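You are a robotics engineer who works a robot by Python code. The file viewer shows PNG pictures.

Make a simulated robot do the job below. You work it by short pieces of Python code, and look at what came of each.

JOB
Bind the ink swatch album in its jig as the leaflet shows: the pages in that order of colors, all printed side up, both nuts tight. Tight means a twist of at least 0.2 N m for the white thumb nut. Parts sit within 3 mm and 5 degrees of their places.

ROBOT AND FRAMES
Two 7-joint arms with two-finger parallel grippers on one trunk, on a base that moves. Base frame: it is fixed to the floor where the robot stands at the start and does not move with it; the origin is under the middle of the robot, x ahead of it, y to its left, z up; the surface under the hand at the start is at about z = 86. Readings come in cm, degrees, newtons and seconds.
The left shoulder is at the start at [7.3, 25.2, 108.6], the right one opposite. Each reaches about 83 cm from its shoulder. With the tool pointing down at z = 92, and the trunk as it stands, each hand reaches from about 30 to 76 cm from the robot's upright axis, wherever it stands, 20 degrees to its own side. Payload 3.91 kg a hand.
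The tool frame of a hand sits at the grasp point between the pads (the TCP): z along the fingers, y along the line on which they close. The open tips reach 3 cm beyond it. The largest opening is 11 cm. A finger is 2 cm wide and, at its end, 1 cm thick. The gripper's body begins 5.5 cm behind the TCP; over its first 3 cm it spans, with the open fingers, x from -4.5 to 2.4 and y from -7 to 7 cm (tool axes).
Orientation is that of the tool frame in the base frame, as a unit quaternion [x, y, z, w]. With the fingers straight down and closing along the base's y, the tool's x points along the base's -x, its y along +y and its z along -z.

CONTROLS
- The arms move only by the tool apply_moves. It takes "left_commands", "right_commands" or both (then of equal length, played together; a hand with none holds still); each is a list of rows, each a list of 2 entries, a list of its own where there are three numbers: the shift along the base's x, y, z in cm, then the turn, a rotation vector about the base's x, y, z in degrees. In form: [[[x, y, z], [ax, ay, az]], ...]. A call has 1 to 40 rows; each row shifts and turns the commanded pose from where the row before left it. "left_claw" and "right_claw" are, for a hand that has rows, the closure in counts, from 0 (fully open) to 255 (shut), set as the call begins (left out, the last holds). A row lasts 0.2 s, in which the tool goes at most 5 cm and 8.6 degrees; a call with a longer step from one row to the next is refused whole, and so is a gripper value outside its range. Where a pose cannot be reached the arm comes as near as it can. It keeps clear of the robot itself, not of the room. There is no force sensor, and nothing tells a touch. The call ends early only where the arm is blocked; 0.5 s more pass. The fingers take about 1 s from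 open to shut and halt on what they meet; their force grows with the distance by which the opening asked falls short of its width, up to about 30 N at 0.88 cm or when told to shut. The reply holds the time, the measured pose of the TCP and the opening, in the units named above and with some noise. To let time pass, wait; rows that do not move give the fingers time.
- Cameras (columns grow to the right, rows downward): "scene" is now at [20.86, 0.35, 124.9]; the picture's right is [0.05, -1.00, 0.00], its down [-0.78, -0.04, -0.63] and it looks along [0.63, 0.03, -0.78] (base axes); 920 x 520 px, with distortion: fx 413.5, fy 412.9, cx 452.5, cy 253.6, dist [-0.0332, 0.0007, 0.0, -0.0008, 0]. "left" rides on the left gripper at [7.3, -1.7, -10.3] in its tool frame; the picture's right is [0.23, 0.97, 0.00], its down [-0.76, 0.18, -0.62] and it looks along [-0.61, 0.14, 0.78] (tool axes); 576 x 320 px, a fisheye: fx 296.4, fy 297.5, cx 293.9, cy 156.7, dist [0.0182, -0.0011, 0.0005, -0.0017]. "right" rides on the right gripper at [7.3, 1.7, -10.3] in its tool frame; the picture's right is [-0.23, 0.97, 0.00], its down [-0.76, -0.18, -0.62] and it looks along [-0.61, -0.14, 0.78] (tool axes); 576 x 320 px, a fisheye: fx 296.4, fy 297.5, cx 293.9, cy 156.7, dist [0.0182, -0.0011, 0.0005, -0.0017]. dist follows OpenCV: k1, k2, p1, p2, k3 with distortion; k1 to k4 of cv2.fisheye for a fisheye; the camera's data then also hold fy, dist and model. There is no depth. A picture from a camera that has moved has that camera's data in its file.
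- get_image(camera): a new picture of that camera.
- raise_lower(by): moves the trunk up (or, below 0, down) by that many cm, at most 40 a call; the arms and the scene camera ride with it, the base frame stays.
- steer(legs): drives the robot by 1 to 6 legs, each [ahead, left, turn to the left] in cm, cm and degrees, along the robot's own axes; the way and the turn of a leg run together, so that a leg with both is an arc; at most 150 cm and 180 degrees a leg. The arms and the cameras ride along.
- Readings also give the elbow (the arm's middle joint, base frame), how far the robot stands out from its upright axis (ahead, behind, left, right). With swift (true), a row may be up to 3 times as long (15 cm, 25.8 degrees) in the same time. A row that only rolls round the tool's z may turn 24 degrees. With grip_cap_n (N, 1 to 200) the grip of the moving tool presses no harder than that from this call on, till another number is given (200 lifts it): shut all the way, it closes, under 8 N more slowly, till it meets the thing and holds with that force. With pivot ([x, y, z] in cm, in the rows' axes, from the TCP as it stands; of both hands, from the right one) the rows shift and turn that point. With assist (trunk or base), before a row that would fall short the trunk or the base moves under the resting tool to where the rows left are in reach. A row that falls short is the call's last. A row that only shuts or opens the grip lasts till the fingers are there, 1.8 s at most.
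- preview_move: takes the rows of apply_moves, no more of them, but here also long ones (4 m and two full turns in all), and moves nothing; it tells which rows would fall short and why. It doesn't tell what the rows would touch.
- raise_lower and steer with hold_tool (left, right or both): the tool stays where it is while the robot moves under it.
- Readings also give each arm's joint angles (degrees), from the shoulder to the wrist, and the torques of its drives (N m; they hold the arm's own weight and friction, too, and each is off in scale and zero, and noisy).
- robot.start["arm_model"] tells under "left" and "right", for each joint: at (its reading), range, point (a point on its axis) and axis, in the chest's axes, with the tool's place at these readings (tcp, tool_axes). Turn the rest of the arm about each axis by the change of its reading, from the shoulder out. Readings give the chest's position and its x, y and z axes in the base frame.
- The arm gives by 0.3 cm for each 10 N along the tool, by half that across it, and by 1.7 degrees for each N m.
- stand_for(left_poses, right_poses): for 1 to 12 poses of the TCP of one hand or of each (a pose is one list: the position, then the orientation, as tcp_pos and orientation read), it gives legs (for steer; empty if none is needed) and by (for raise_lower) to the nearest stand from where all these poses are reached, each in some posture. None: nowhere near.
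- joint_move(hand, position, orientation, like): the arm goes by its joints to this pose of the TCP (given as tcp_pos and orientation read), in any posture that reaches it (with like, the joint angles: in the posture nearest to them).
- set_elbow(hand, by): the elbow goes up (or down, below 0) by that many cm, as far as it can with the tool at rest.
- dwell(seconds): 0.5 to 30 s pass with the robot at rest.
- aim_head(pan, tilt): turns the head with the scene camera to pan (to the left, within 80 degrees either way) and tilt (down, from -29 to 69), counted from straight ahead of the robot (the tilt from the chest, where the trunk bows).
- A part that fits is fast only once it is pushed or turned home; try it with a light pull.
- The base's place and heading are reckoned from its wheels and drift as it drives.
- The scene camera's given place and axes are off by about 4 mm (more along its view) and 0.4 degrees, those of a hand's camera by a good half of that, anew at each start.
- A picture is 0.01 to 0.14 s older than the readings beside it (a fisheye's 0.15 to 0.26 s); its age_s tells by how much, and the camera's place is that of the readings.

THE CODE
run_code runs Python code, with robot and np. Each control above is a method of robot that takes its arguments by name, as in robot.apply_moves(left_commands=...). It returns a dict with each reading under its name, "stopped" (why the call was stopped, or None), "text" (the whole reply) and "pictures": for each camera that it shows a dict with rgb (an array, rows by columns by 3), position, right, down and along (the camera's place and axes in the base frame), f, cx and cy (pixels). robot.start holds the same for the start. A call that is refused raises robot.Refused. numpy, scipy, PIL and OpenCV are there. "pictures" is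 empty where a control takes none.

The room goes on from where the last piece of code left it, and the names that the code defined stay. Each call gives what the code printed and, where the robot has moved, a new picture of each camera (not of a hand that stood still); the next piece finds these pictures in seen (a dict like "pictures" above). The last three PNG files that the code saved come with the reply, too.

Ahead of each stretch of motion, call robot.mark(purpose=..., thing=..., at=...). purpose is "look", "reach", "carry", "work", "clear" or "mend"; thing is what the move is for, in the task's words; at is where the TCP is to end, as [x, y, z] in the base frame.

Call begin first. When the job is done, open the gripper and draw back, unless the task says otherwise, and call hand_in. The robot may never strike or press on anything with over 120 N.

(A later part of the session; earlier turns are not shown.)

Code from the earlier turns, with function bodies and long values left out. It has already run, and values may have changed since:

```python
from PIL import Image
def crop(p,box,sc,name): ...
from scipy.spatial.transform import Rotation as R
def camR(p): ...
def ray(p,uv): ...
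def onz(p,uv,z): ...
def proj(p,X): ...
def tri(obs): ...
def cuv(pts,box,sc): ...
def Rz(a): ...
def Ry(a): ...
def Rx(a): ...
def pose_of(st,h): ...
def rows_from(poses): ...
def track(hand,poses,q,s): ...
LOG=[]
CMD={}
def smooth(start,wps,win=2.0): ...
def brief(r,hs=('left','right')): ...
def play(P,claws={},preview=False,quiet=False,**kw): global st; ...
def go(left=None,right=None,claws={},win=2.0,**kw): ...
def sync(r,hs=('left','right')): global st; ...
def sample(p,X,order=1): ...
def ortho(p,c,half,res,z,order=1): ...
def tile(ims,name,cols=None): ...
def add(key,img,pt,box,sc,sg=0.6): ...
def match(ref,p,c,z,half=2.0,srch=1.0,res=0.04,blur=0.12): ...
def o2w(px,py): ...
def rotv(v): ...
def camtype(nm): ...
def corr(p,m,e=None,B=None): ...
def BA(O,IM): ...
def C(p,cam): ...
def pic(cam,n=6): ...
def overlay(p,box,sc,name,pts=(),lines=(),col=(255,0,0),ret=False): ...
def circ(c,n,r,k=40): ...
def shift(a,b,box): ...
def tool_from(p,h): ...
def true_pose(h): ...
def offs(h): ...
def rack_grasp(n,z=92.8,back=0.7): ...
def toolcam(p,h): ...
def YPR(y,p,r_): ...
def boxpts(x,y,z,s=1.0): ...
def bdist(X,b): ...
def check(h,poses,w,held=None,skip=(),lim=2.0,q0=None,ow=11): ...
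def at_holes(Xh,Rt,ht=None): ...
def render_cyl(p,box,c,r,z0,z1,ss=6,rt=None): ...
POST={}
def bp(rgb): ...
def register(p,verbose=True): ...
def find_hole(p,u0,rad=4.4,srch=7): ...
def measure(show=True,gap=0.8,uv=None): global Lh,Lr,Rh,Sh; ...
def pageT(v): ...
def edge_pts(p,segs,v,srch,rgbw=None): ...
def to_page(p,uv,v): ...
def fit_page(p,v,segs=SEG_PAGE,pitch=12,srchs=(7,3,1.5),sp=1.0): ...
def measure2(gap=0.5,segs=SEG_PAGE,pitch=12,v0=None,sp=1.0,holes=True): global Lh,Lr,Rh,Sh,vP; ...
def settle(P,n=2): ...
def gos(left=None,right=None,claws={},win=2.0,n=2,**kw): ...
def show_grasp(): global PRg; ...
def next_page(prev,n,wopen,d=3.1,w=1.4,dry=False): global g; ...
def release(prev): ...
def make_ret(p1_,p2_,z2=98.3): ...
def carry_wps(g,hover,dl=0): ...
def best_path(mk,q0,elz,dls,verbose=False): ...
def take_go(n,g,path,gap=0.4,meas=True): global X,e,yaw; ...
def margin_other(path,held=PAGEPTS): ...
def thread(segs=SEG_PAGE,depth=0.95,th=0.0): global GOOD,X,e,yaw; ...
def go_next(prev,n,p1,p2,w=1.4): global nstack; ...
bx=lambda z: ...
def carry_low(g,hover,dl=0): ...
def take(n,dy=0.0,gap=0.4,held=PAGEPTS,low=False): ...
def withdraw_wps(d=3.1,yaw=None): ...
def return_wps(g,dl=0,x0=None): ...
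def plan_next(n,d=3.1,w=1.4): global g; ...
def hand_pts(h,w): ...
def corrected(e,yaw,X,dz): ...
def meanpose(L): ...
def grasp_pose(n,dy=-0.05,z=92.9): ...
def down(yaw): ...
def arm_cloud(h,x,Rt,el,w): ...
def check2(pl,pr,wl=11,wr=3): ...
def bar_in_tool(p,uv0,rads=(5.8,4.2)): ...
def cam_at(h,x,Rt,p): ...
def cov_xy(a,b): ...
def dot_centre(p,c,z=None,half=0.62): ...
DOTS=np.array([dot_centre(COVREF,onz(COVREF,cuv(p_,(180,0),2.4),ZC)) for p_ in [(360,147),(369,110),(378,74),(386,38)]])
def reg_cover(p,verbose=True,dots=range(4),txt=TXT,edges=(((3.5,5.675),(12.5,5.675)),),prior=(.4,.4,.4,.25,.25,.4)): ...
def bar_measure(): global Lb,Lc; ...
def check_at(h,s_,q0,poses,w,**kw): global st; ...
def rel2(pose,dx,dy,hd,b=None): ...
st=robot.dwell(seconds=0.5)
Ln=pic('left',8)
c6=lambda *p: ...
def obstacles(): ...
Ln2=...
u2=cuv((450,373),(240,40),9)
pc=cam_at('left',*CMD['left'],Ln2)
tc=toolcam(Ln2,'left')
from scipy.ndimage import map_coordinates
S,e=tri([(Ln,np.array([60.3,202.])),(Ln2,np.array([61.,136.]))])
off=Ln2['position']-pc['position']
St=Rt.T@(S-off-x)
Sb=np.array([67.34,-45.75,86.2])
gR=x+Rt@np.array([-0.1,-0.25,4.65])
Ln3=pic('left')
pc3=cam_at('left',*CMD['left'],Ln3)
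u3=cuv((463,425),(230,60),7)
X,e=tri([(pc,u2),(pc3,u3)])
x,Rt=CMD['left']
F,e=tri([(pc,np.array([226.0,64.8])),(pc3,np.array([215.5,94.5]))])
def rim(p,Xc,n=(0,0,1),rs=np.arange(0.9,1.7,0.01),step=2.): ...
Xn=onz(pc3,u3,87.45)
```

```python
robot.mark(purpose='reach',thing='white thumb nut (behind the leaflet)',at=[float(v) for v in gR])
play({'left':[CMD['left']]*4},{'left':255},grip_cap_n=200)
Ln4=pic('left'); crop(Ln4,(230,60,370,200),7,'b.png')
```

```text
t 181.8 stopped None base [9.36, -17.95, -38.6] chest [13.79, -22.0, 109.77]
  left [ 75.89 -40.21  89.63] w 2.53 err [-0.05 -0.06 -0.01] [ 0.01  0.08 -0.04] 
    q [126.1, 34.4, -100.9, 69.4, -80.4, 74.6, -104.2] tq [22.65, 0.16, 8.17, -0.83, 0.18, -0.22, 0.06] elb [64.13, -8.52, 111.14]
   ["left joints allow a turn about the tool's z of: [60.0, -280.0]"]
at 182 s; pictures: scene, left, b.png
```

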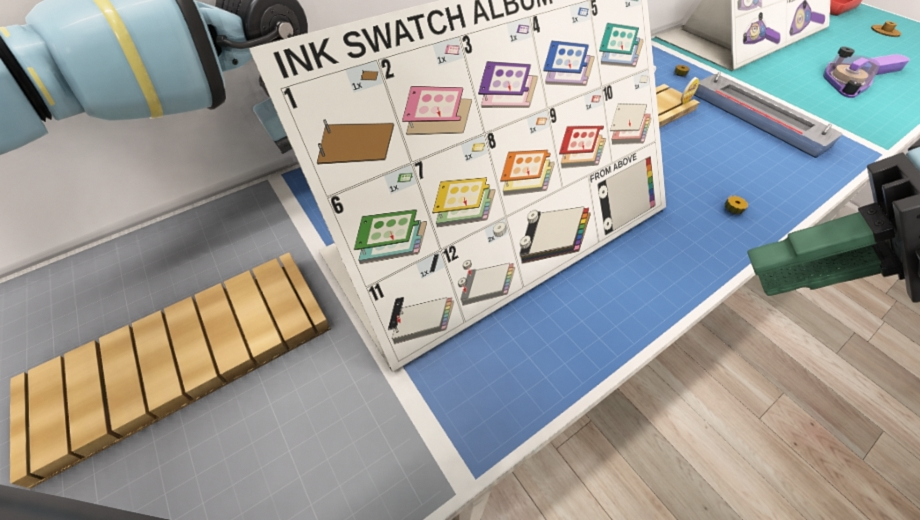

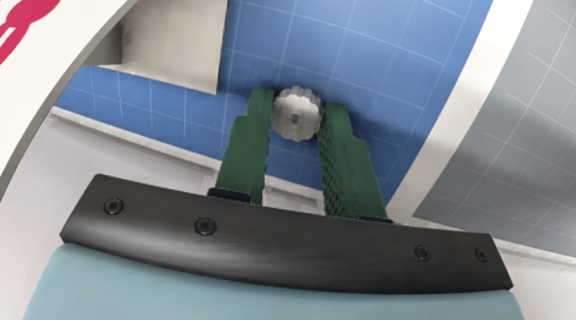

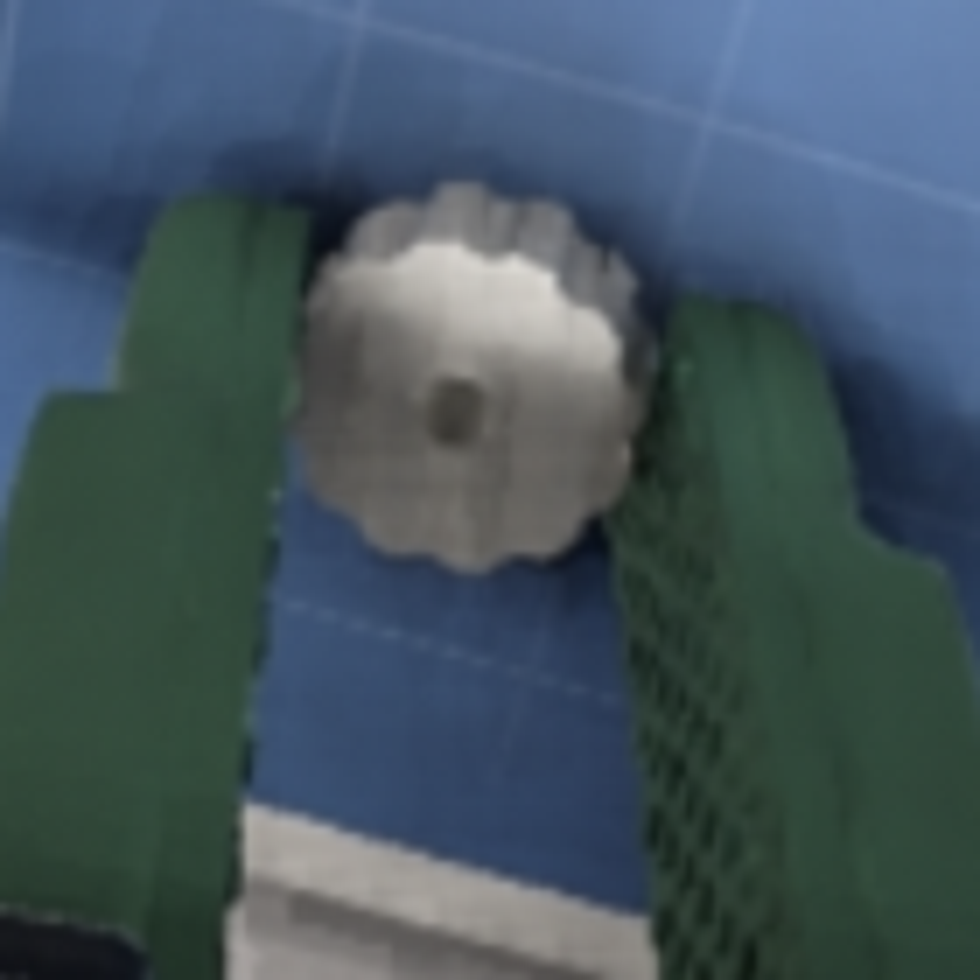

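```python
x,Rt=CMD['left']; q=np.array(st['left_joint angles'])
b0=st['robot x, y, heading']
def stand2(dx,dy,hd,s=None):
    s=st if s is None else s; b=s['robot x, y, heading']; M=Rz(hd-b[2])
    return {'chest position':M@(np.array(s['chest position'])-[b[0],b[1],0])+[dx,dy,0],'chest axes':(M@np.array(s['chest axes']).T).T}
car=(np.array([64.,-15,103]),down(-15))
out=[(x-5*Rt[:,2],Rt,2.0),(x-5*Rt[:,2]+[-0.8,4,5],Rt,3.0),(np.array([71,-22,103.]),down(3.6),4.),(car[0],car[1],4.)]
P=smooth(CMD['left'],out,1.5); tr=check('left',P,2.6); qc=tr[-1][0]
for S_ in [(0,-5,0),(-6,2,0),(-13,2,0),(-6,12,0),(-12,12,0),(-12,22,0),(-6,22,0)]:
    s_=stand2(*S_); c=rel2(car,*S_)
    for k in ('t1','t0'):
        P2=smooth(c,[(np.r_[POST[k][:2],100],c[1]),(np.r_[POST[k][:2],93],c[1])],1.5)
        t=track('left',P2,qc,s_); print(S_,k,c[0].round(0),t[-1][0].round(0),round(t[-1][1],2),t[-1][2].round(0))
print([ (l['time_s'],l['left_joint angles']) for l in LOG if 'left_tcp_pos' in l and abs(l['left_tcp_pos'][1]-30)<6][-3:])
```

```text
rows 13 near: {('body', 'wall'): (1.43, 2.0), ('body', 'sign'): (0.49, 1.0), ('fing', 'table'): (0.18, 0.0), ('wrist', 'wall'): (1.03, 2.0)}
  q end [ 149.   74.  -98.  119.  -73.  103. -110.] min|j6| 75 maxerr 0.00
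(0, -5, 0) t1 [ 41.  31. 103.] [ 138.   71. -105.  118.  -84.   89. -111.] 0.0 [ 21.  50. 112.]
(0, -5, 0) t0 [ 41.  31. 103.] [ 140.   80. -105.  132.  -84.   91. -105.] 0.0 [ 16.  52. 111.]
(-6, 2, 0) t1 [ 35.  38. 103.] [ 136.   55. -104.  107.  -82.   86. -106.] 0.0 [ 23.  52. 114.]
(-6, 2, 0) t0 [ 35.  38. 103.] [ 138.   62. -104.  123.  -83.   87.  -97.] 0.0 [ 19.  55. 113.]
(-13, 2, 0) t1 [ 28.  38. 103.] [ 133.   46. -103.   89.  -81.   86. -115.] 0.0 [ 20.  49. 114.]
(-13, 2, 0) t0 [ 28.  38. 103.] [ 136.   54. -104.  107.  -82.   86. -105.] 0.0 [ 16.  52. 114.]
(-6, 12, 0) t1 [ 35.  48. 103.] [ 135.   41. -103.  106.  -80.   84.  -93.] 0.0 [ 28.  56. 115.]
(-6, 12, 0) t0 [ 35.  48. 103.] [ 137.   45. -103.  121.  -81.   83.  -82.] 0.0 [ 26.  59. 115.]
(-12, 12, 0) t1 [ 29.  48. 103.] [ 133.   35. -103.   91.  -80.   85. -102.] 0.0 [ 24.  53. 114.]
(-12, 12, 0) t0 [ 29.  48. 103.] [ 135.   41. -103.  108.  -80.   84.  -91.] 0.0 [ 22.  57. 115.]
(-12, 22, 0) t1 [ 29.  58. 103.] [ 133.   21. -102.   84.  -78.   84.  -95.] 0.0 [ 27.  56. 115.]
(-12, 22, 0) t0 [ 29.  58. 103.] [ 135.   25. -102.  102.  -78.   82.  -83.] 0.0 [ 26.  58. 116.]
(-6, 22, 0) t1 [ 35.  58. 103.] [ 135.   25. -102.  100.  -79.   82.  -84.] 0.0 [ 32.  59. 116.]
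(-6, 22, 0) t0 [ 35.  58. 103.] [ 137.   28. -102.  115.  -79.   80.  -72.] 0.0 [ 31.  60. 117.]
[(167.4, [132.3, 50.6, -100.2, 94.6, -82.7, 88.1, -133.7]), (168.9, [132.2, 50.3, -101.9, 94.4, -82.8, 86.3, -133.8]), (170.1, [132.2, 50.3, -101.9, 94.4, -82.8, 86.4, -133.6])]
at 182 s; pictures: none, as the robot has not moved
```

```python
x,Rt=CMD['left']
car=(np.array([65.,-16,102]),down(3.6))
out=[(x-5*Rt[:,2]+[0,0.15,0],Rt,2.0),(x-5*Rt[:,2]+[-1.0,4.5,4.5],Rt,3.0),(np.array([71,-23,101.5]),down(3.6),4.),(car[0],car[1],4.)]
P=smooth(CMD['left'],out,1.5); tr=check('left',P,2.6)
robot.mark(purpose='carry',thing='white thumb nut',at=[float(POST['t1'][0]),float(POST['t1'][1]),93.5])
play(settle({'left':P},1))
Lc=pic('left',10); crop(Lc,(230,60,370,200),7,'b.png')
```

```text
rows 12 near: {('body', 'wall'): (1.43, 2.0), ('body', 'sign'): (0.5, 0.0), ('fing', 'table'): (0.18, 0.0), ('wrist', 'wall'): (1.03, 2.0)}
  q end [ 148.   72. -100.  117.  -75.  101.  -92.] min|j6| 75 maxerr 0.00
t 184.6 stopped None base [9.36, -17.95, -38.6] chest [13.91, -22.0, 109.42]
  left [ 64.95 -15.72 101.84] w 2.53 err [-0.05  0.28 -0.16] [ 0.    0.   -0.16] 
    q [148.6, 72.8, -99.3, 117.6, -74.6, 101.4, -92.3] tq [11.82, -4.98, 7.86, -1.74, 0.2, 0.0, 0.03] elb [58.82, 13.76, 113.94]
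   ["left joints allow a turn about the tool's z of: [80.0, -260.0]"]
at 185 s; pictures: scene, left, b.png
```

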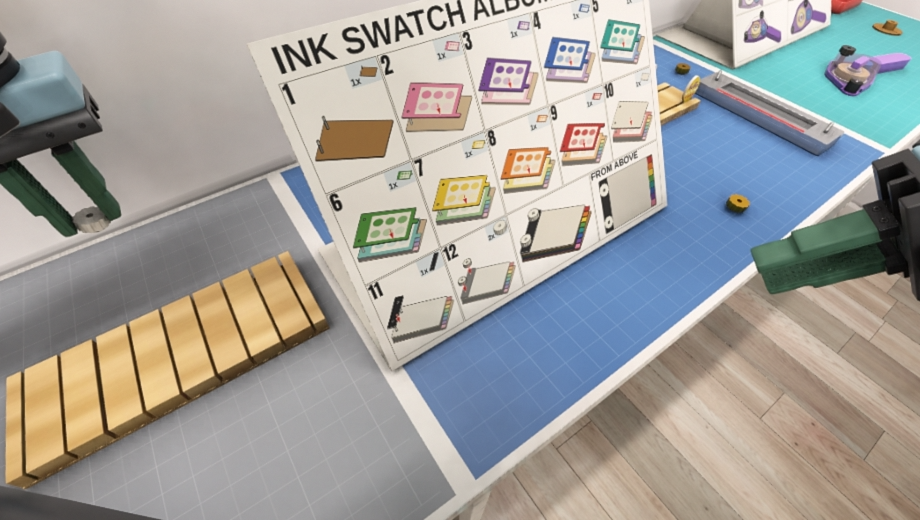

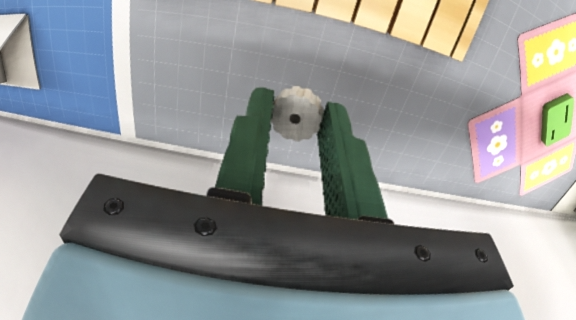

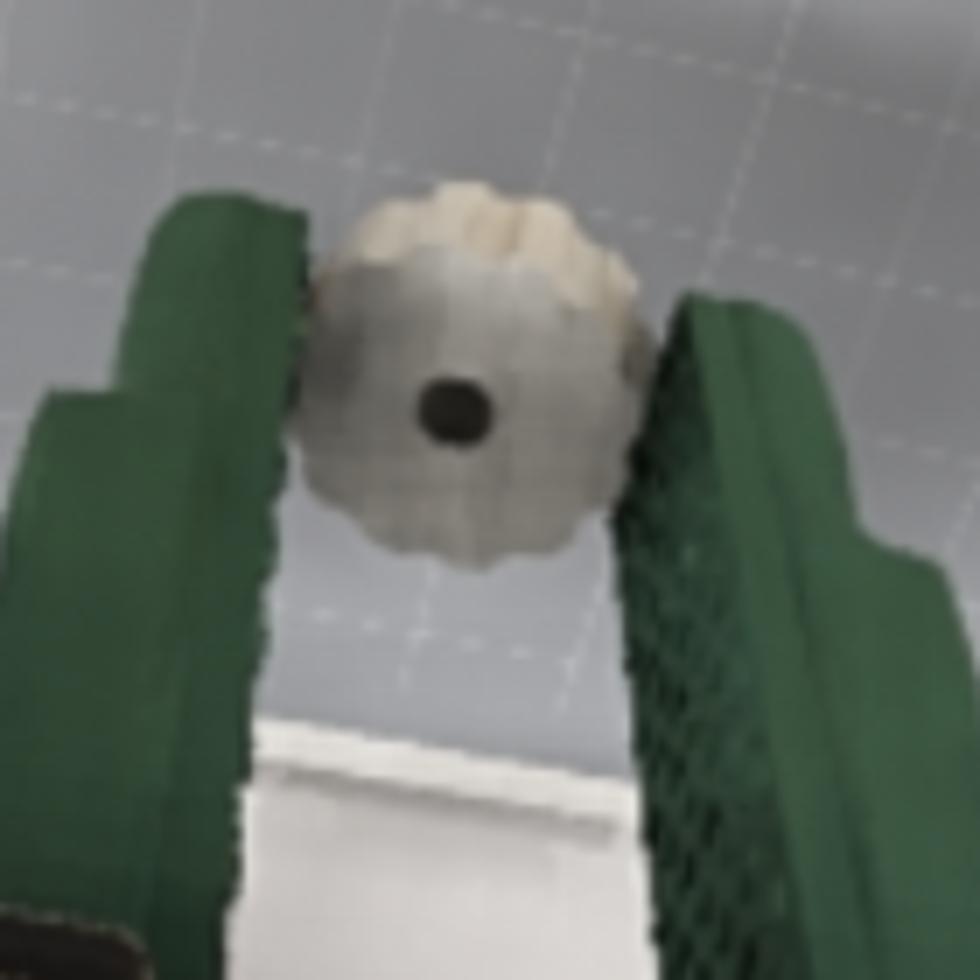

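```python
tcn=toolcam(Lc,'left'); uh=cuv((456,412),(230,60),7)
d=ray(tcn,uh)[0]; o=tcn['position']; Nc=o+d*(2.2-o[2])/d[2]; print(Nc)
ims=[]
for tl in (0,10):
    n=np.array([0,np.sin(np.radians(tl)),np.cos(np.radians(tl))])
    ims.append(overlay(tcn,(255,75,340,155),7,'',lines=[circ(Nc,n,1.35),circ(Nc+n,n,1.35),circ(Nc,n,0.25)],ret=True))
Image.fromarray(np.hstack(ims)).save('a.png')
Sc=pic('scene',8); crop(Sc,(50,180,140,260),10,'b.png')
```

```text
[ 0.05 -0.1   2.2 ]
at 185 s; pictures: a.png, b.png
```

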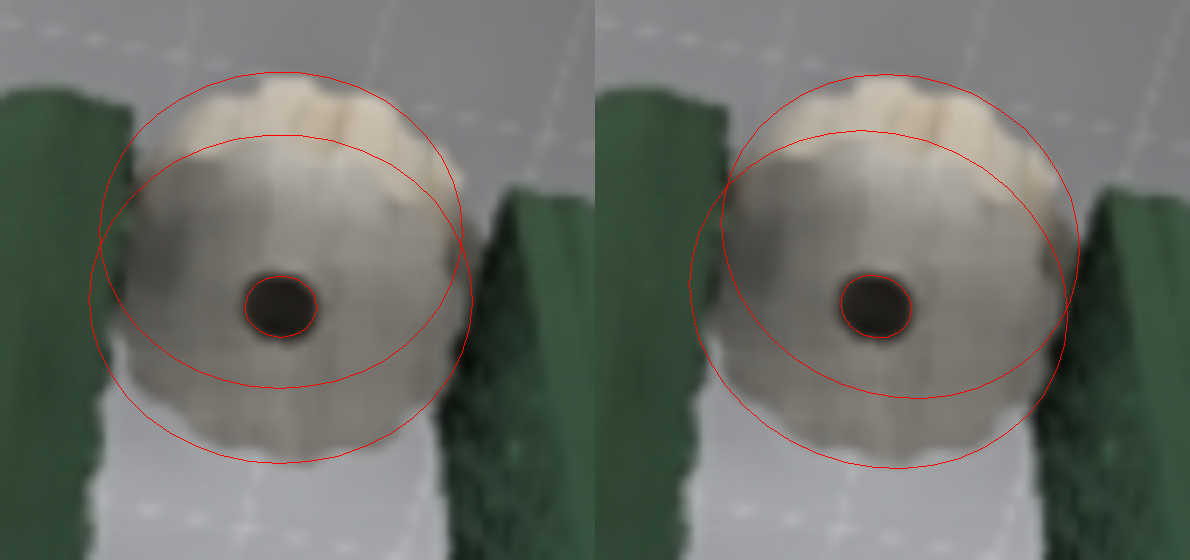

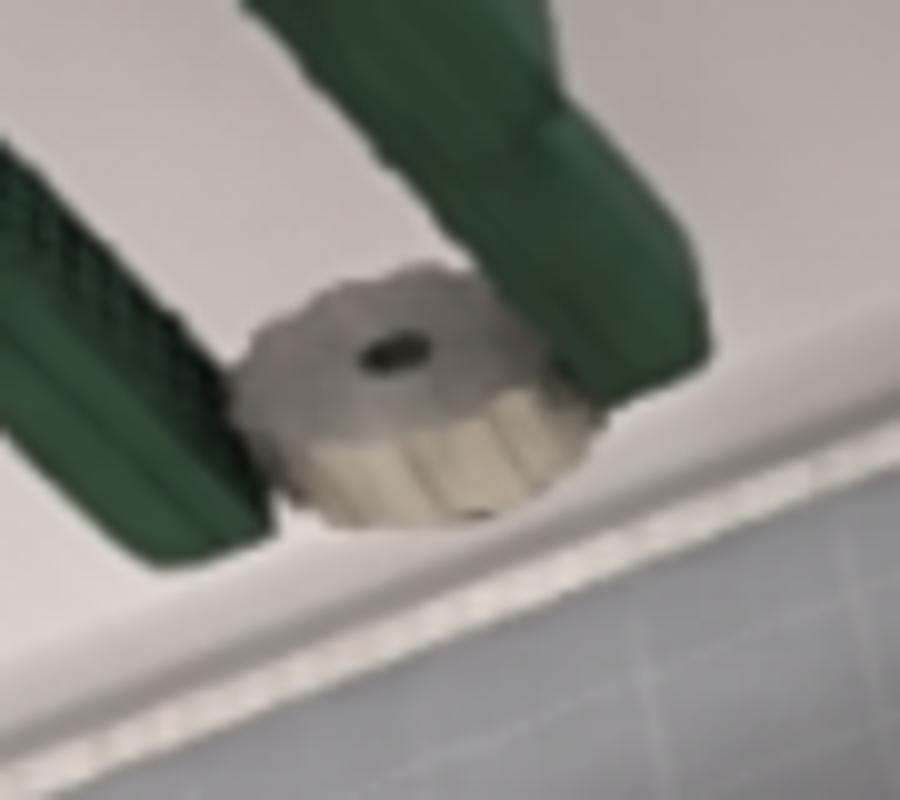

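```python
from scipy.optimize import least_squares, minimize
from scipy.ndimage import gaussian_filter
def nut_frame(ax,ay): return Rx(-ax)@Ry(ay)   # columns a,b,n ; n=(sin ay, sin ax, cos)
def nut_edges(prm,shape):
    cx,cy,cz,ax,ay,ph=prm; r0,amp,h=shape; M=nut_frame(ax,ay); c=np.array([cx,cy,cz])
    def ring(deg,dz,r=None):
        t=np.radians(deg); rr=(r0+amp*np.cos(12*(t-np.radians(ph)))) if r is None else r
        return c+(np.c_[rr*np.cos(t),rr*np.sin(t),np.full(len(t),dz)])@M.T
    return [ring(np.arange(120,240.1,2.),0),ring(np.arange(-60,60.1,2.),0),ring(np.arange(-55,55.1,2.),h),ring(np.arange(0,360.1,15.),0,0.25)]
def fit_nut(p,prm,shape,free_shape=False,fixz=True,its=8,srch=1.6,fixtilt=False):
    I=p['rgb'].astype(float); prm=np.array(prm,float); shape=np.array(shape,float)
    for it in range(its):
        E=nut_edges(prm,shape); obs=[]
        for e in E:
            uv=proj(p,e); t=np.gradient(uv,axis=0); t/=np.linalg.norm(t,axis=1)[:,None]; nn=np.c_[-t[:,1],t[:,0]]
            s=np.arange(-srch-1,srch+1.01,0.1); Q=uv[:,None]+s[None,:,None]*nn[:,None]
            v=np.stack([map_coordinates(I[...,k],[Q[...,1],Q[...,0]],order=3,mode='nearest') for k in range(3)],-1)
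            g=np.linalg.norm(v[:,10:]-v[:,:-10],axis=-1); ss=s[5:-5]; g=g*(np.abs(ss)<=srch); k=g.argmax(1); gm=g.max(1)
            w=np.clip(gm/20,0,1)*(np.abs(ss[k])<srch-0.1); obs.append((uv+ss[k][:,None]*nn,nn,w))
        def f(z):
            sh=z[6:] if free_shape else shape; E=nut_edges(z[:6],sh)
            r=[((proj(p,e)-o[0])*o[1]).sum(1)*o[2] for e,o in zip(E,obs)]
            r.append([(z[2]-prm[2])*(100 if fixz else 0)]); r.append((z[3:5]-prm[3:5])*(100 if fixtilt else 0)); return np.concatenate(r)
        s_=least_squares(f,np.r_[prm,shape] if free_shape else prm,loss='soft_l1',f_scale=0.3); prm=s_.x[:6]
        if free_shape: shape=s_.x[6:]
    return prm,shape,np.sqrt(np.mean(s_.fun**2))
t3=toolcam(Ln3,'left')
p3,shp,e=fit_nut(t3,[-0.03,-0.03,2.2,10,0,-11.6+0],[1.3,0.045,1.0],True); print(p3,shp,e)
for ph in (-15,-8,0,8):
    print(ph,fit_nut(t3,[-0.03,-0.03,2.2,10,0,ph],[1.3,0.045,1.0],True))
```

```text
[ -0.05  -0.04   2.2    9.83   0.32 -18.34] [1.29 0.05 0.95] 0.2857788315340682
-15 (array([ -0.05,  -0.04,   2.2 ,   9.77,   0.31, -18.32]), array([1.29, 0.05, 0.95]), np.float64(0.28829902793230106))
-8 (array([-0.05, -0.04,  2.2 ,  9.8 ,  0.26, -3.32]), array([ 1.29, -0.05,  0.95]), np.float64(0.2870616207580669))
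0 (array([-0.05, -0.04,  2.2 ,  9.82,  0.28, -3.33]), array([ 1.29, -0.05,  0.95]), np.float64(0.28611064924029067))
8 (array([-0.05, -0.04,  2.2 ,  9.82,  0.29, 11.66]), array([1.29, 0.05, 0.95]), np.float64(0.28708940549965983))
at 185 s; pictures: none, as the robot has not moved
```

```python
NSH=np.array([1.29,0.05,0.95])
for p in (Ln4,Lc):
    for a0 in (5,10):
        for ph in (8,14):
            r_=fit_nut(toolcam(p,'left'),[0.05,-0.1,2.2,a0,0,ph],NSH,fixz=False); print(r_[0],round(r_[2],2))
prm=r_[0]; overlay(tcn,(255,75,340,155),10,'a.png',lines=nut_edges(prm,NSH))
```

```text
[ 0.06 -0.11  2.17 10.18  0.87 11.17] 0.36
[ 0.06 -0.11  2.17 10.16  0.88 11.2 ] 0.37
[ 0.06 -0.11  2.17 10.18  0.89 11.2 ] 0.37
[ 0.06 -0.11  2.17 10.19  0.88 11.19] 0.37
[ 0.07 -0.12  2.14 10.13  2.19 11.32] 0.34
[ 0.07 -0.12  2.14 10.14  2.2  11.33] 0.34
[ 0.07 -0.12  2.14 10.15  2.2  11.3 ] 0.34
[ 0.07 -0.12  2.14 10.13  2.17 11.33] 0.34
at 185 s; pictures: a.png
```

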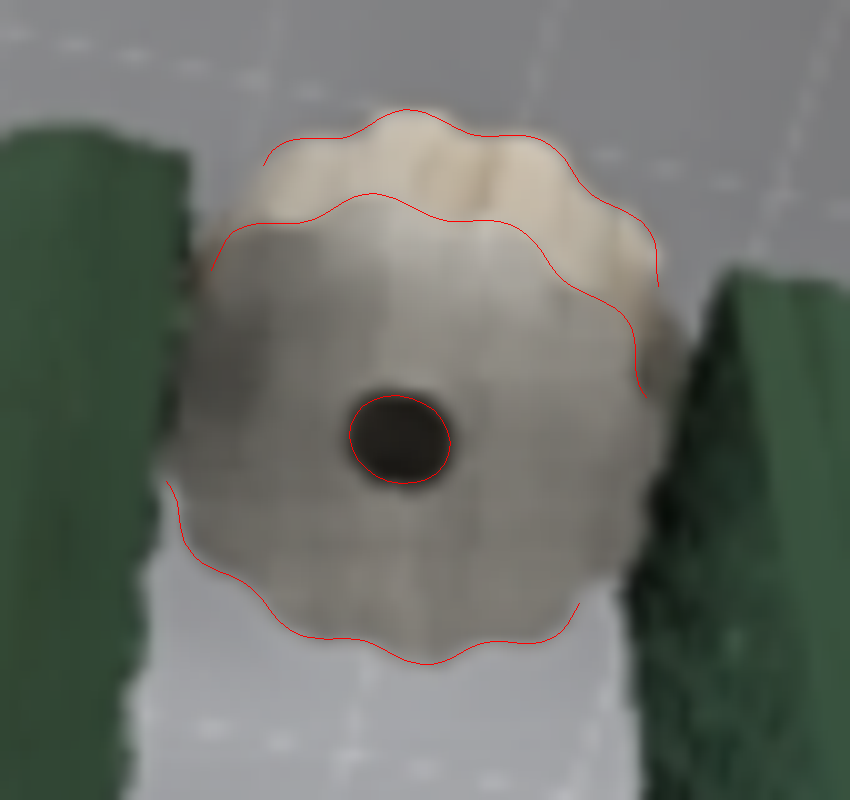

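```python
NUT=dict(c=np.array([0.07,-0.115,2.15]),M=nut_frame(10.2,1.2))
def leg_to(b,t):
    th=t[2]-b[2]; d=Rz(-b[2])@np.array([t[0]-b[0],t[1]-b[1],0]); k=1 if abs(th)<1e-3 else np.sin(np.radians(th/2))/np.radians(th/2)
    v=Rz(-th/2)@d/k; return [round(float(v[0]),1),round(float(v[1]),1),round(float(th),1)]
def along_leg(b,leg,s):
    th=leg[2]*s; k=1 if abs(th)<1e-3 else np.sin(np.radians(th/2))/np.radians(th/2)
    d=Rz(b[2]+th/2)@np.array([leg[0],leg[1],0])*s*k; return (b[0]+d[0],b[1]+d[1],b[2]+th)
def drive_check(legs,ws={'left':2.6,'right':2.2},lim=8):
    b=st['robot x, y, heading']; B=obstacles(); res={}
    for leg in legs:
        for s in np.linspace(0,1,21):
            S_=along_leg(b,leg,s)
            for h in ('left','right'):
                x,Rt=rel2(CMD[h],*S_); el=rel2((np.array(st[h+'_elbow']),np.eye(3)),*S_)[0]
                A,ra=arm_cloud(h,x,Rt,el,ws[h])
                for n,bx in B.items():
                    m=(bdist(A,bx)-ra).min()
                    if m<res.get((h,n),(lim,))[0]: res[h,n]=(round(float(m),1),round(float(s),2))
        b=S_
    print('end',np.round(b,1),res)
leg=leg_to(st['robot x, y, heading'],(-7,14,0)); print(leg); drive_check([leg],lim=12)
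print([np.round(along_leg(st['robot x, y, heading'],leg,s),1) for s in (0.25,0.5,0.75)])
print(obstacles().keys())
```

```text
[-26.5, 25.2, 38.6]
end [-7. 14.  0.] {('left', 'rack'): (10.5, 0.15), ('left', 'leafletR'): (11.5, 0.0), ('left', 'wall'): (10.4, 0.0), ('right', 'table'): (10.9, 1.0), ('left', 'green_block'): (10.2, 0.45), ('right', 'leafletR'): (7.9, 0.8), ('right', 'strutR'): (8.1, 0.65), ('right', 'leafletRfoot'): (11.6, 0.55), ('left', 'stack'): (10.1, 0.75), ('left', 'stamp'): (9.5, 0.7), ('left', 'jig'): (11.7, 0.7), ('left', 't1'): (9.5, 0.75)}
[array([  7.4,  -9. , -29. ]), array([  3.9,  -0.6, -19.3]), array([-0.9,  7.2, -9.6])]
dict_keys(['rack', 'table', 'jig', 'stack', 't0', 't1', 'green_block', 'leafletR', 'leafletL', 'leafletRfoot', 'wall', 'sign', 'signfoot', 'strutR', 'leafletLback', 'stamp'])
at 185 s; pictures: none, as the robot has not moved
```

```python
robot.mark(purpose='carry',thing='white thumb nut',at=[float(POST['t1'][0]),float(POST['t1'][1]),93.5])
r=robot.steer(legs=[leg]); keepC={h:CMD[h] for h in CMD}; bprev=st['robot x, y, heading']; sync(r); brief(r,['left','right'])
for h in CMD:
    CMD[h]=rel2(keepC[h],*r['robot x, y, heading'],b=bprev); print(h,CMD[h][0],pose_of(r,h)[0])
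S1=pic('scene',8); L1=pic('left',8)
overlay(S1,(0,0,920,520),1.4,'a.png',pts=np.array([POST['t0'],POST['t1']]))
overlay(L1,(0,0,576,320),2,'b.png',pts=np.array([POST['t0'],POST['t1']]))
```

```text
t 187.5 stopped None base [-7.21, 13.12, 1.0] chest [-1.23, 12.8, 109.3]
  left [ 34.37  50.07 101.79] w 2.53 err [0. 0. 0.] [0. 0. 0.] 
    q [148.6, 72.6, -99.4, 117.5, -74.7, 101.4, -92.3] tq [11.98, -4.84, 7.83, -1.82, 0.11, 0.05, 0.09] elb [11.15, 69.3, 114.22]
  right [ 37.46  -9.67 100.56] w 2.19 err [0. 0. 0.] [0. 0. 0.] 
    q [168.1, 68.0, -137.2, 117.6, -33.7, 52.2, 25.4] tq [9.93, -6.4, 8.3, -0.97, 0.82, -0.16, 0.02] elb [12.8, -41.94, 117.48]
left [ 34.42  50.09 102.  ] [ 34.37  50.07 101.79]
right [ 37.52  -9.4  100.59] [ 37.46  -9.67 100.56]
at 187 s; pictures: scene, right, left, a.png, b.png
```

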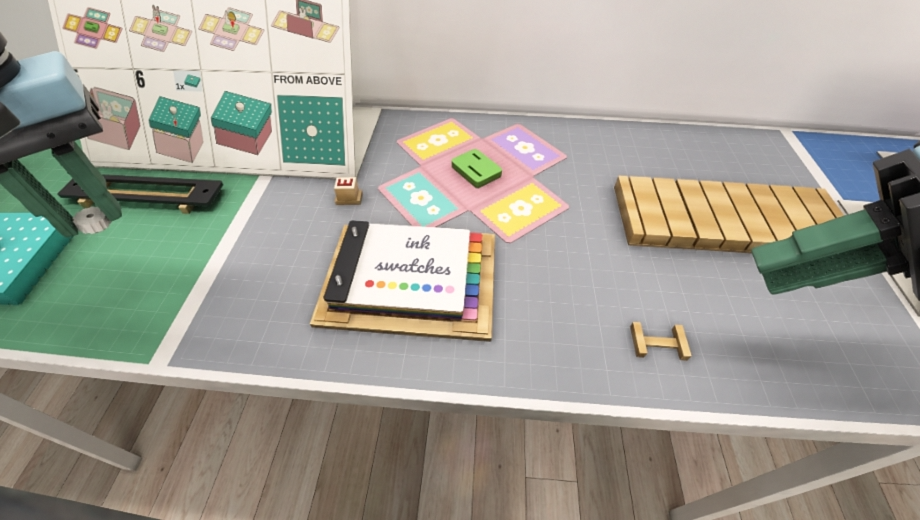

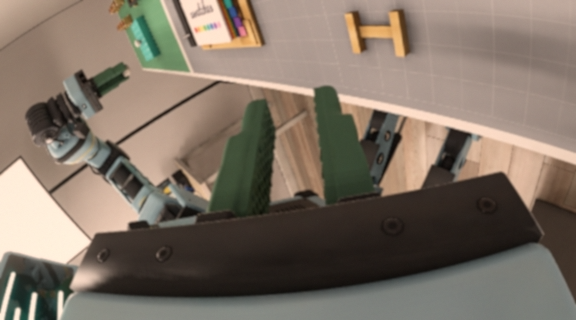

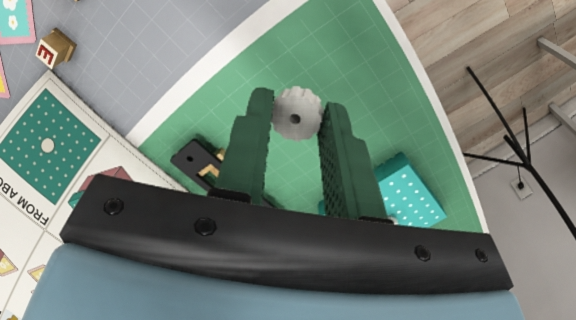

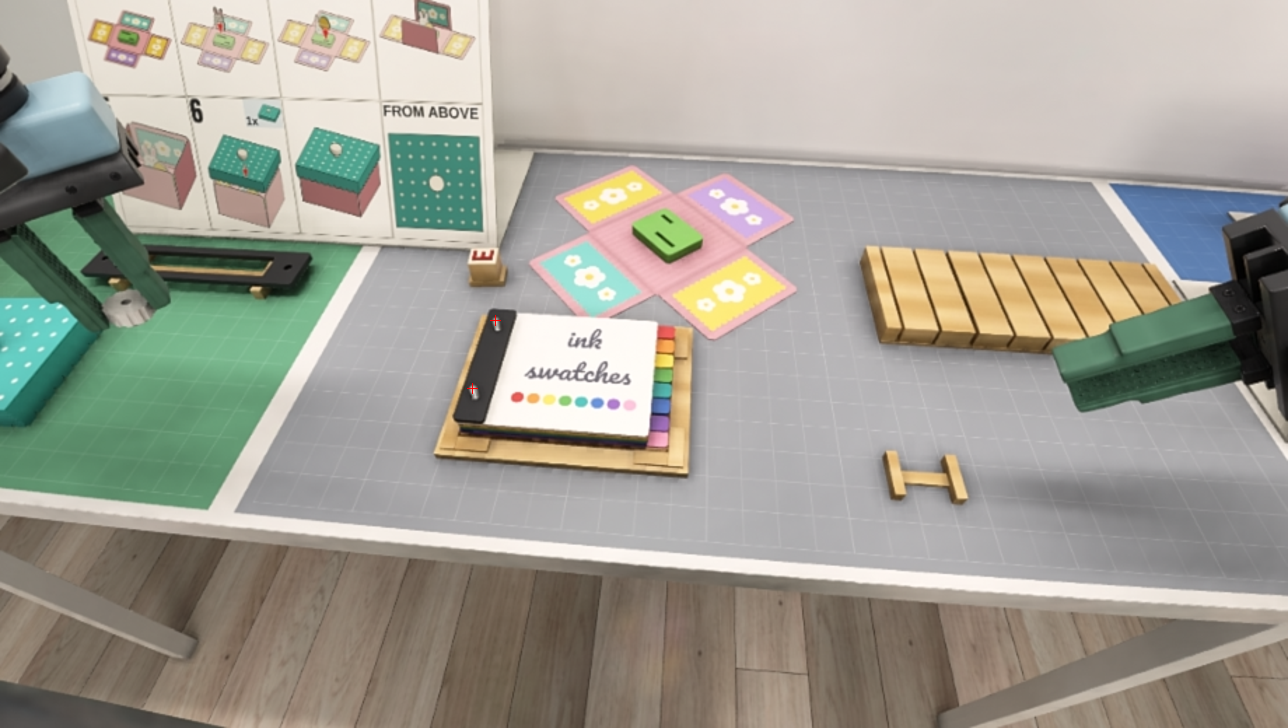

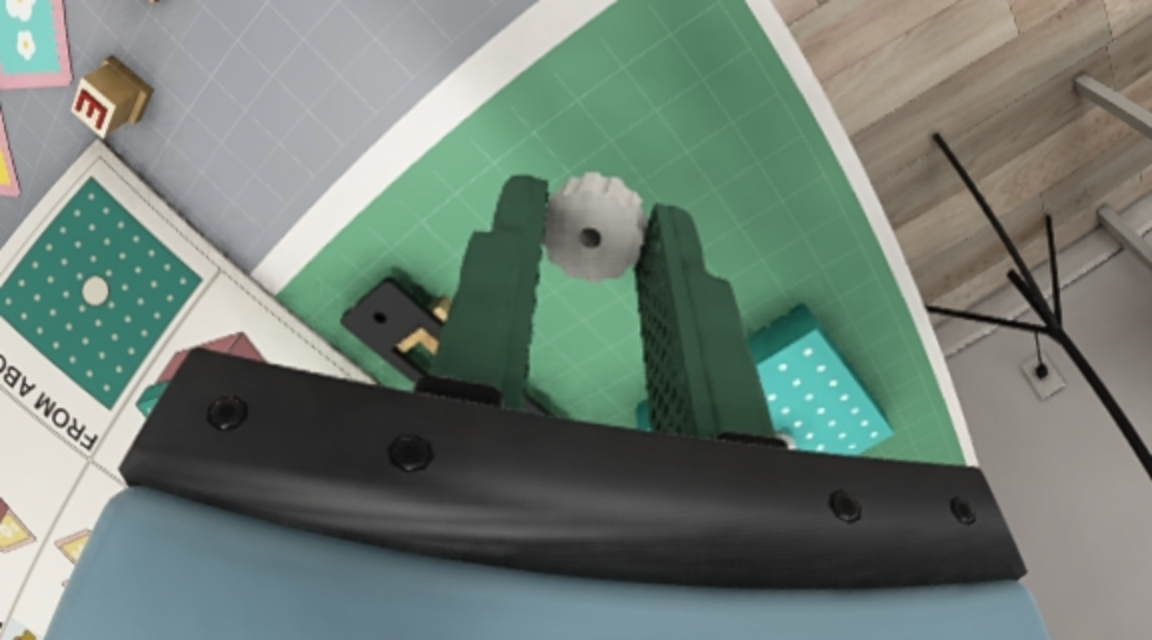

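```python
def nutpose(top,psi,N=None):
    N=NUT if N is None else N; Rt=down(psi)@N['M'].T; return np.array(top,float)-Rt@N['c'],Rt
T1=POST['t1'].copy(); print(T1,POST['t0'])
x,Rt=CMD['left']; psi0=np.degrees(np.arctan2(-Rt[1,0],-Rt[0,0])); print(psi0)
def wind_path(psiE,topE,n=18):
    out=[]
    for s in np.linspace(0,1,n+1):
        u=0.5*s+0.5*(3*s*s-2*s**3); ps=psi0+(psiE-psi0)*u
        Rr=down(ps)@R.from_rotvec(R.from_matrix(NUT['M'].T).as_rotvec()*u).as_matrix()
        xe=nutpose(topE,psiE)[0]; v=1-(1-u)**1.5; p=x+(xe-x)*np.array([v,v,u**1.5])
        out.append((p,Rr))
    out[0]=(x,Rt); return out
for psiE in (250,260,270):
    P=wind_path(psiE,np.r_[T1[:2],95.4]); tr=check('left',P,2.6,lim=4)
psiE=262
P=wind_path(psiE,np.r_[T1[:2],95.4]); tr=check('left',P,2.6,lim=4)
P2=[nutpose(np.r_[T1[:2],91.3],ps) for ps in np.arange(psiE,psiE-321,-8)]
t2=check('left',P2,2.6,q0=tr[-1][0],lim=3)
print(np.array([t[0] for t in t2[::8]]).round(0))
print(robot.preview_move(left_commands=rows_from(P))['text'])
```

```text
[44.41 30.41 90.25] [37.46 30.   90.25]
43.2
rows 18 near: {}
  q end [ 148.   29. -116.   90.  -60.   87.  122.] min|j6| 87 maxerr 0.00
rows 18 near: {}
  q end [ 148.   29. -116.   90.  -58.   86.  131.] min|j6| 86 maxerr 0.00
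rows 18 near: {}
  q end [ 149.   30. -117.   90.  -57.   84.  140.] min|j6| 84 maxerr 0.00
rows 18 near: {}
  q end [ 148.   29. -116.   90.  -58.   85.  133.] min|j6| 85 maxerr 0.00
rows 40 near: {('fing', 'jig'): (2.76, 40.0), ('fing', 'stack'): (0.91, 27.5), ('fing', 't1'): (0.89, 17.5)}
  q end [ 127.   38.  -92.   95.  -75.   91. -172.] min|j6| 73 maxerr 5.35
[[ 145.   29. -118.   91.  -61.   81.  133.]
 [ 143.   28. -116.   92.  -66.   85.  106.]
 [ 143.   28. -114.   96.  -72.   86.   79.]
 [ 143.   30. -112.  101.  -78.   85.   51.]
 [ 142.   33. -111.  106.  -84.   82.   23.]
 [ 142.   37. -109.  110.  -87.   78.   -8.]
 [ 140.   41. -107.  111.  -86.   75.  -42.]
 [ 138.   43. -105.  109.  -83.   73.  -79.]
 [ 135.   43. -102.  105.  -77.   76. -115.]
 [ 132.   41.  -99.   99.  -73.   81. -150.]
 [ 127.   38.  -92.   95.  -75.   91. -172.]]
every row is in reach
at 187 s; pictures: scene
```

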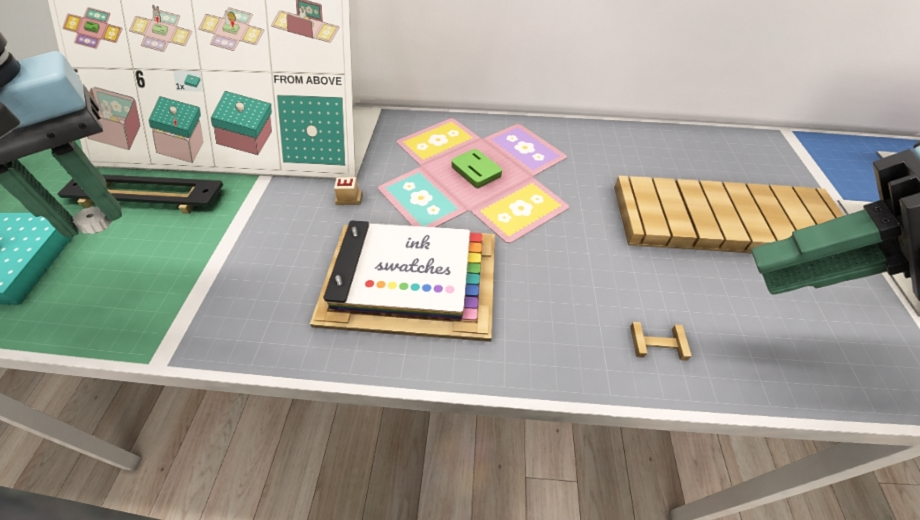

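```python
psiE=278; P=wind_path(psiE,np.r_[T1[:2],95.4],n=20); tr=check('left',P,2.6,lim=4)
print(max(np.linalg.norm(r_[1]) for r_ in rows_from(P)))
robot.mark(purpose='carry',thing='white thumb nut',at=[float(v) for v in nutpose(np.r_[T1[:2],91.6],psiE)[0]])
play(settle({'left':P},2),swift=True)
Lh=pic('left',10); Sh=pic('scene',8)
overlay(Lh,(0,0,576,320),2,'a.png',pts=np.array([POST['t0'],POST['t1']]))
overlay(Lh,(230,20,370,160),7,'b.png',pts=np.array([POST['t0'],POST['t1']]))
```

```text
rows 20 near: {}
  q end [ 149.   30. -118.   91.  -56.   83.  147.] min|j6| 83 maxerr 0.00
14.652919266609725
t 192.0 stopped None base [-7.25, 13.16, 1.0] chest [-1.29, 13.0, 109.32]
  left [44.8  30.55 97.22] w 2.53 err [-0.1   0.09 -0.28] [ 0.18 -0.27 -0.42] 
    q [148.8, 30.6, -117.4, 91.2, -56.9, 82.5, 147.4] tq [20.01, -0.31, 7.73, -2.35, 0.15, -0.05, 0.06] elb [26.99, 53.28, 121.19]
   ["left joints allow a turn about the tool's z of: [330.0, -40.0]"]
at 192 s; pictures: scene, left, a.png, b.png
```

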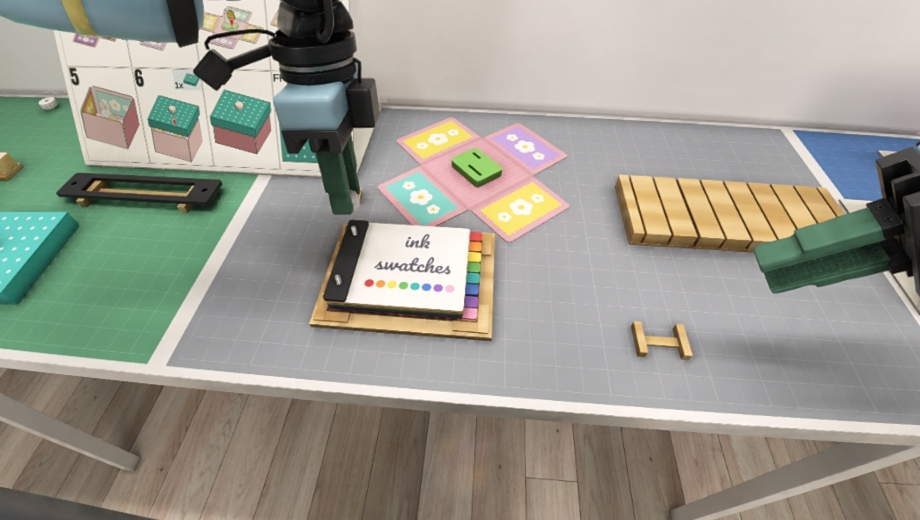

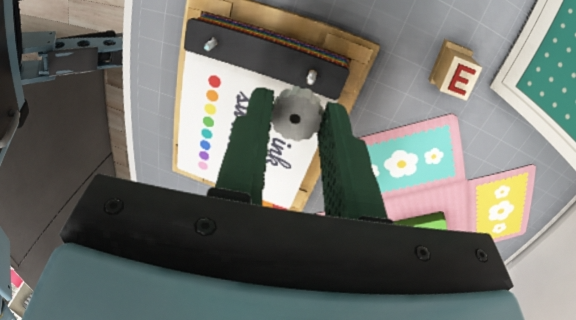

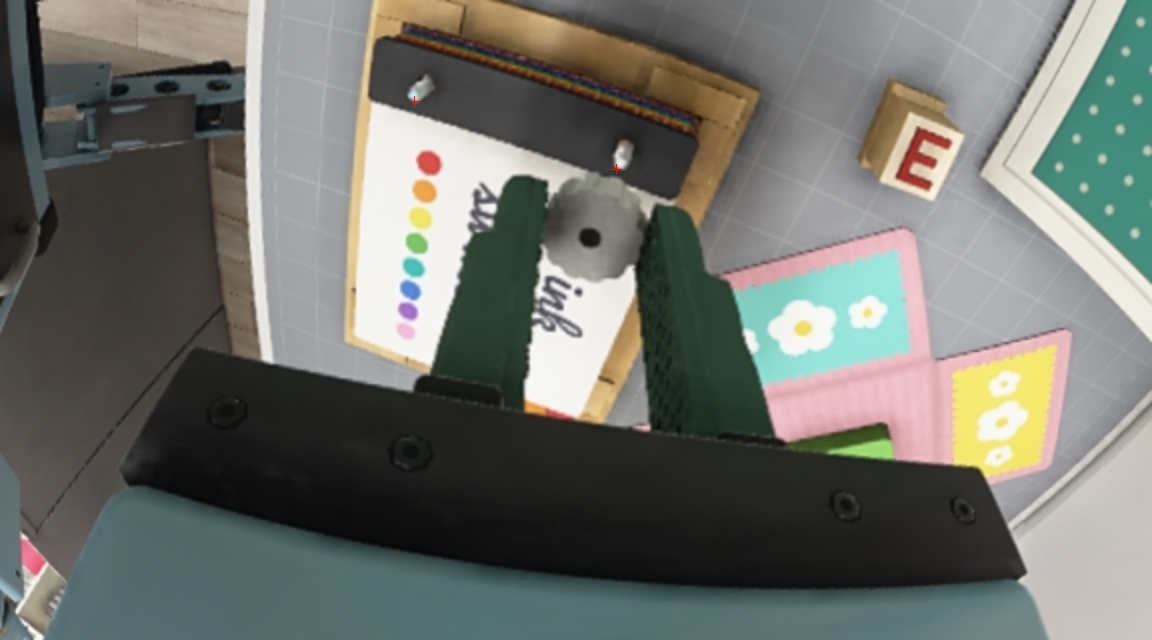

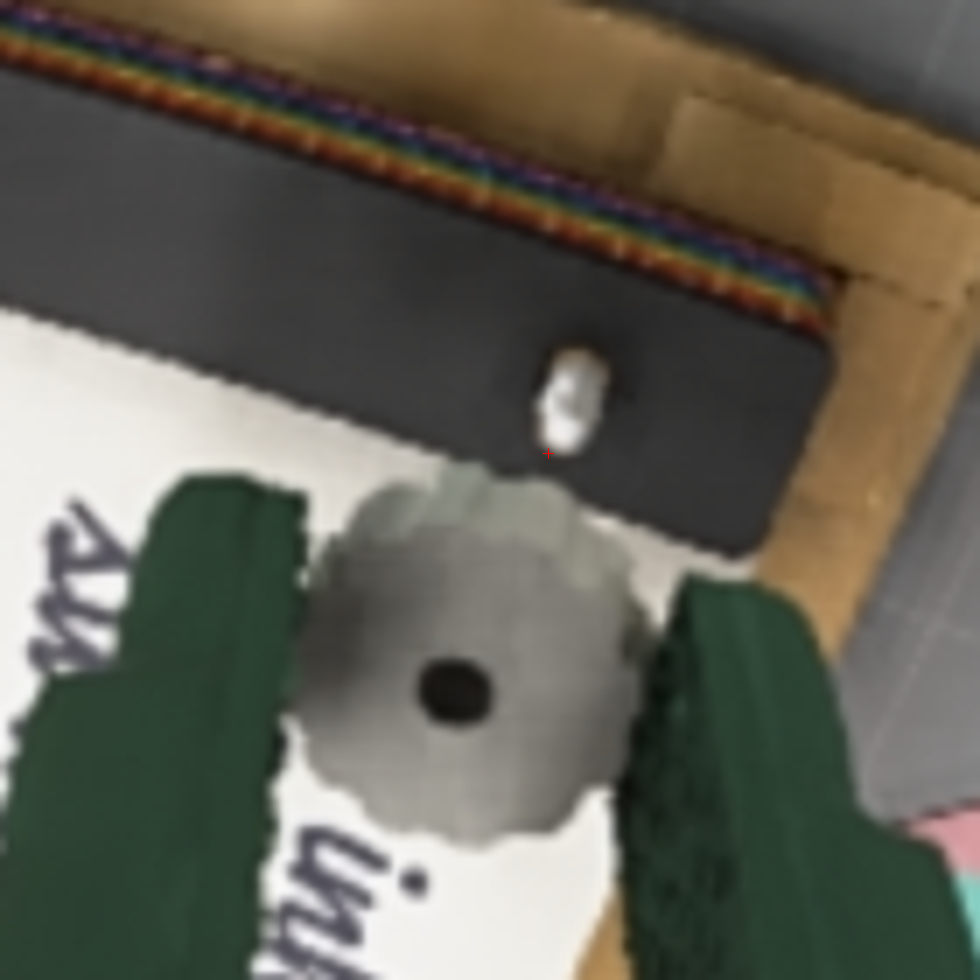

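```python
print(DOTS)
crop(Lh,(190,25,230,65),12,'a.png'); crop(Lh,(292,57,332,97),12,'b.png')
```

```text
[[38.12 26.94 89.01]
 [38.19 25.73 89.01]
 [38.26 24.51 89.01]
 [38.33 23.29 89.01]]
at 192 s; pictures: a.png, b.png
```

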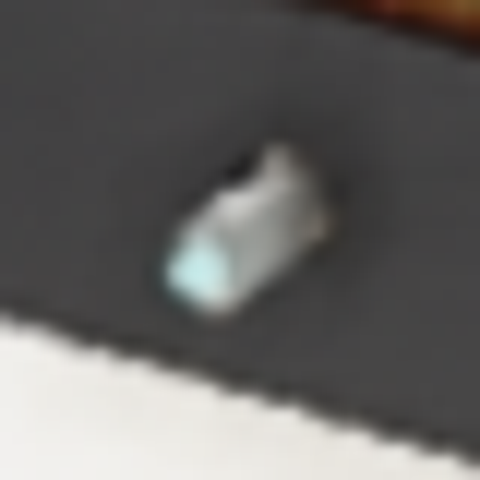

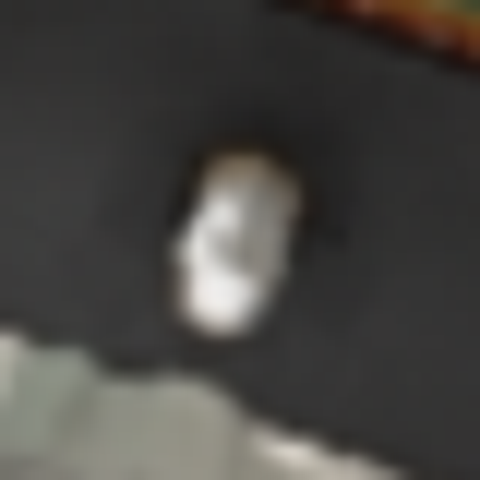

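```python
def reg_posts(p,tips,dots=range(4),pre=None,verbose=True):
    cam=p if pre is None else corr(p,np.zeros(6),np.r_[pre,0,0,0])
    for it in range(3):
        X_=[POST[k] for k in tips]; U=[tips[k] for k in tips]; sg=[0.3]*len(tips)
        if it>0:
            for i in dots: X_.append(DOTS[i]); U.append(proj(cam,dot_centre(cam,DOTS[i]))); sg.append(0.3)
        X_=np.array(X_);U=np.array(U);sg=np.array(sg)
        f=lambda v:np.r_[((proj(corr(p,np.zeros(6),v),X_).reshape(-1,2)-U)/sg[:,None]).ravel(),v/np.array([1,1,.4,.25,.25,1.])]
        s=least_squares(f,np.zeros(6)); cam=corr(p,np.zeros(6),s.x)
    if verbose: print('reg',s.x.round(3).tolist(),'res',(proj(cam,X_)-U).round(2).tolist())
    return cam
def tool_from_cam(cam):
    t=toolcam(cam,'left'); Rt=camR(cam)@camR(t).T; return cam['position']-Rt@t['position'],Rt
ph=cam_at('left',*CMD['left'],Lh)
tips={'t0':cuv((200,272),(190,25),12),'t1':cuv((218,300),(292,57),12)}
cr=reg_posts(ph,tips); xr,Rr=tool_from_cam(cr); print('tool in REF',xr,'cmd',CMD['left'][0])
pn=fit_nut(toolcam(Lh,'left'),[0.07,-0.115,2.15,10,1,11],NSH,fixz=False); print(pn)
top=xr+Rr@NUT['c']; n=Rr@NUT['M'][:,2]; print('nut top',top,'axis',n,'hub bottom',top+1.5*n,'post',POST['t1'])
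c2=reg_cover(cr,txt=[],edges=()); xr2,Rr2=tool_from_cam(c2); print(xr2)
ls=[]
for k in ('t0','t1'):
    ls+= [circ(POST[k],(0,0,1),0.17),circ(POST[k]-[0,0,0.25],(0,0,1),0.25),circ(np.r_[POST[k][:2],89.3],(0,0,1),0.25)]
Image.fromarray(np.hstack([overlay(cr,(190,25,230,65),12,'',lines=ls,ret=True),overlay(cr,(292,57,332,97),12,'',lines=ls,ret=True)])).save('a.png')
```

```text
reg [-0.063, 0.109, -0.647, -0.721, -0.004, -0.083] res [[0.85, -0.73], [-0.38, -0.34], [-0.06, 0.6], [-0.15, 0.41], [-0.16, 0.24], [-0.17, -0.0]]
tool in REF [44.83 30.43 96.95] cmd [44.9  30.46 97.5 ]
(array([ 0.03, -0.1 ,  2.22,  9.31,  1.7 , 11.71]), array([1.29, 0.05, 0.95]), np.float64(0.34654735486556726))
nut top [44.33 30.37 94.85] axis [ 0.   -0.01 -1.  ] hub bottom [44.33 30.35 93.35] post [44.41 30.41 90.25]
reg [-0.023, -0.192, -0.199, -0.001, -0.004, -0.196] n 4 0 res px [[0.05, 0.01], [-0.02, 0.01], [-0.02, 0.03], [-0.01, -0.05]]
[44.78 30.24 96.75]
at 192 s; pictures: a.png
```

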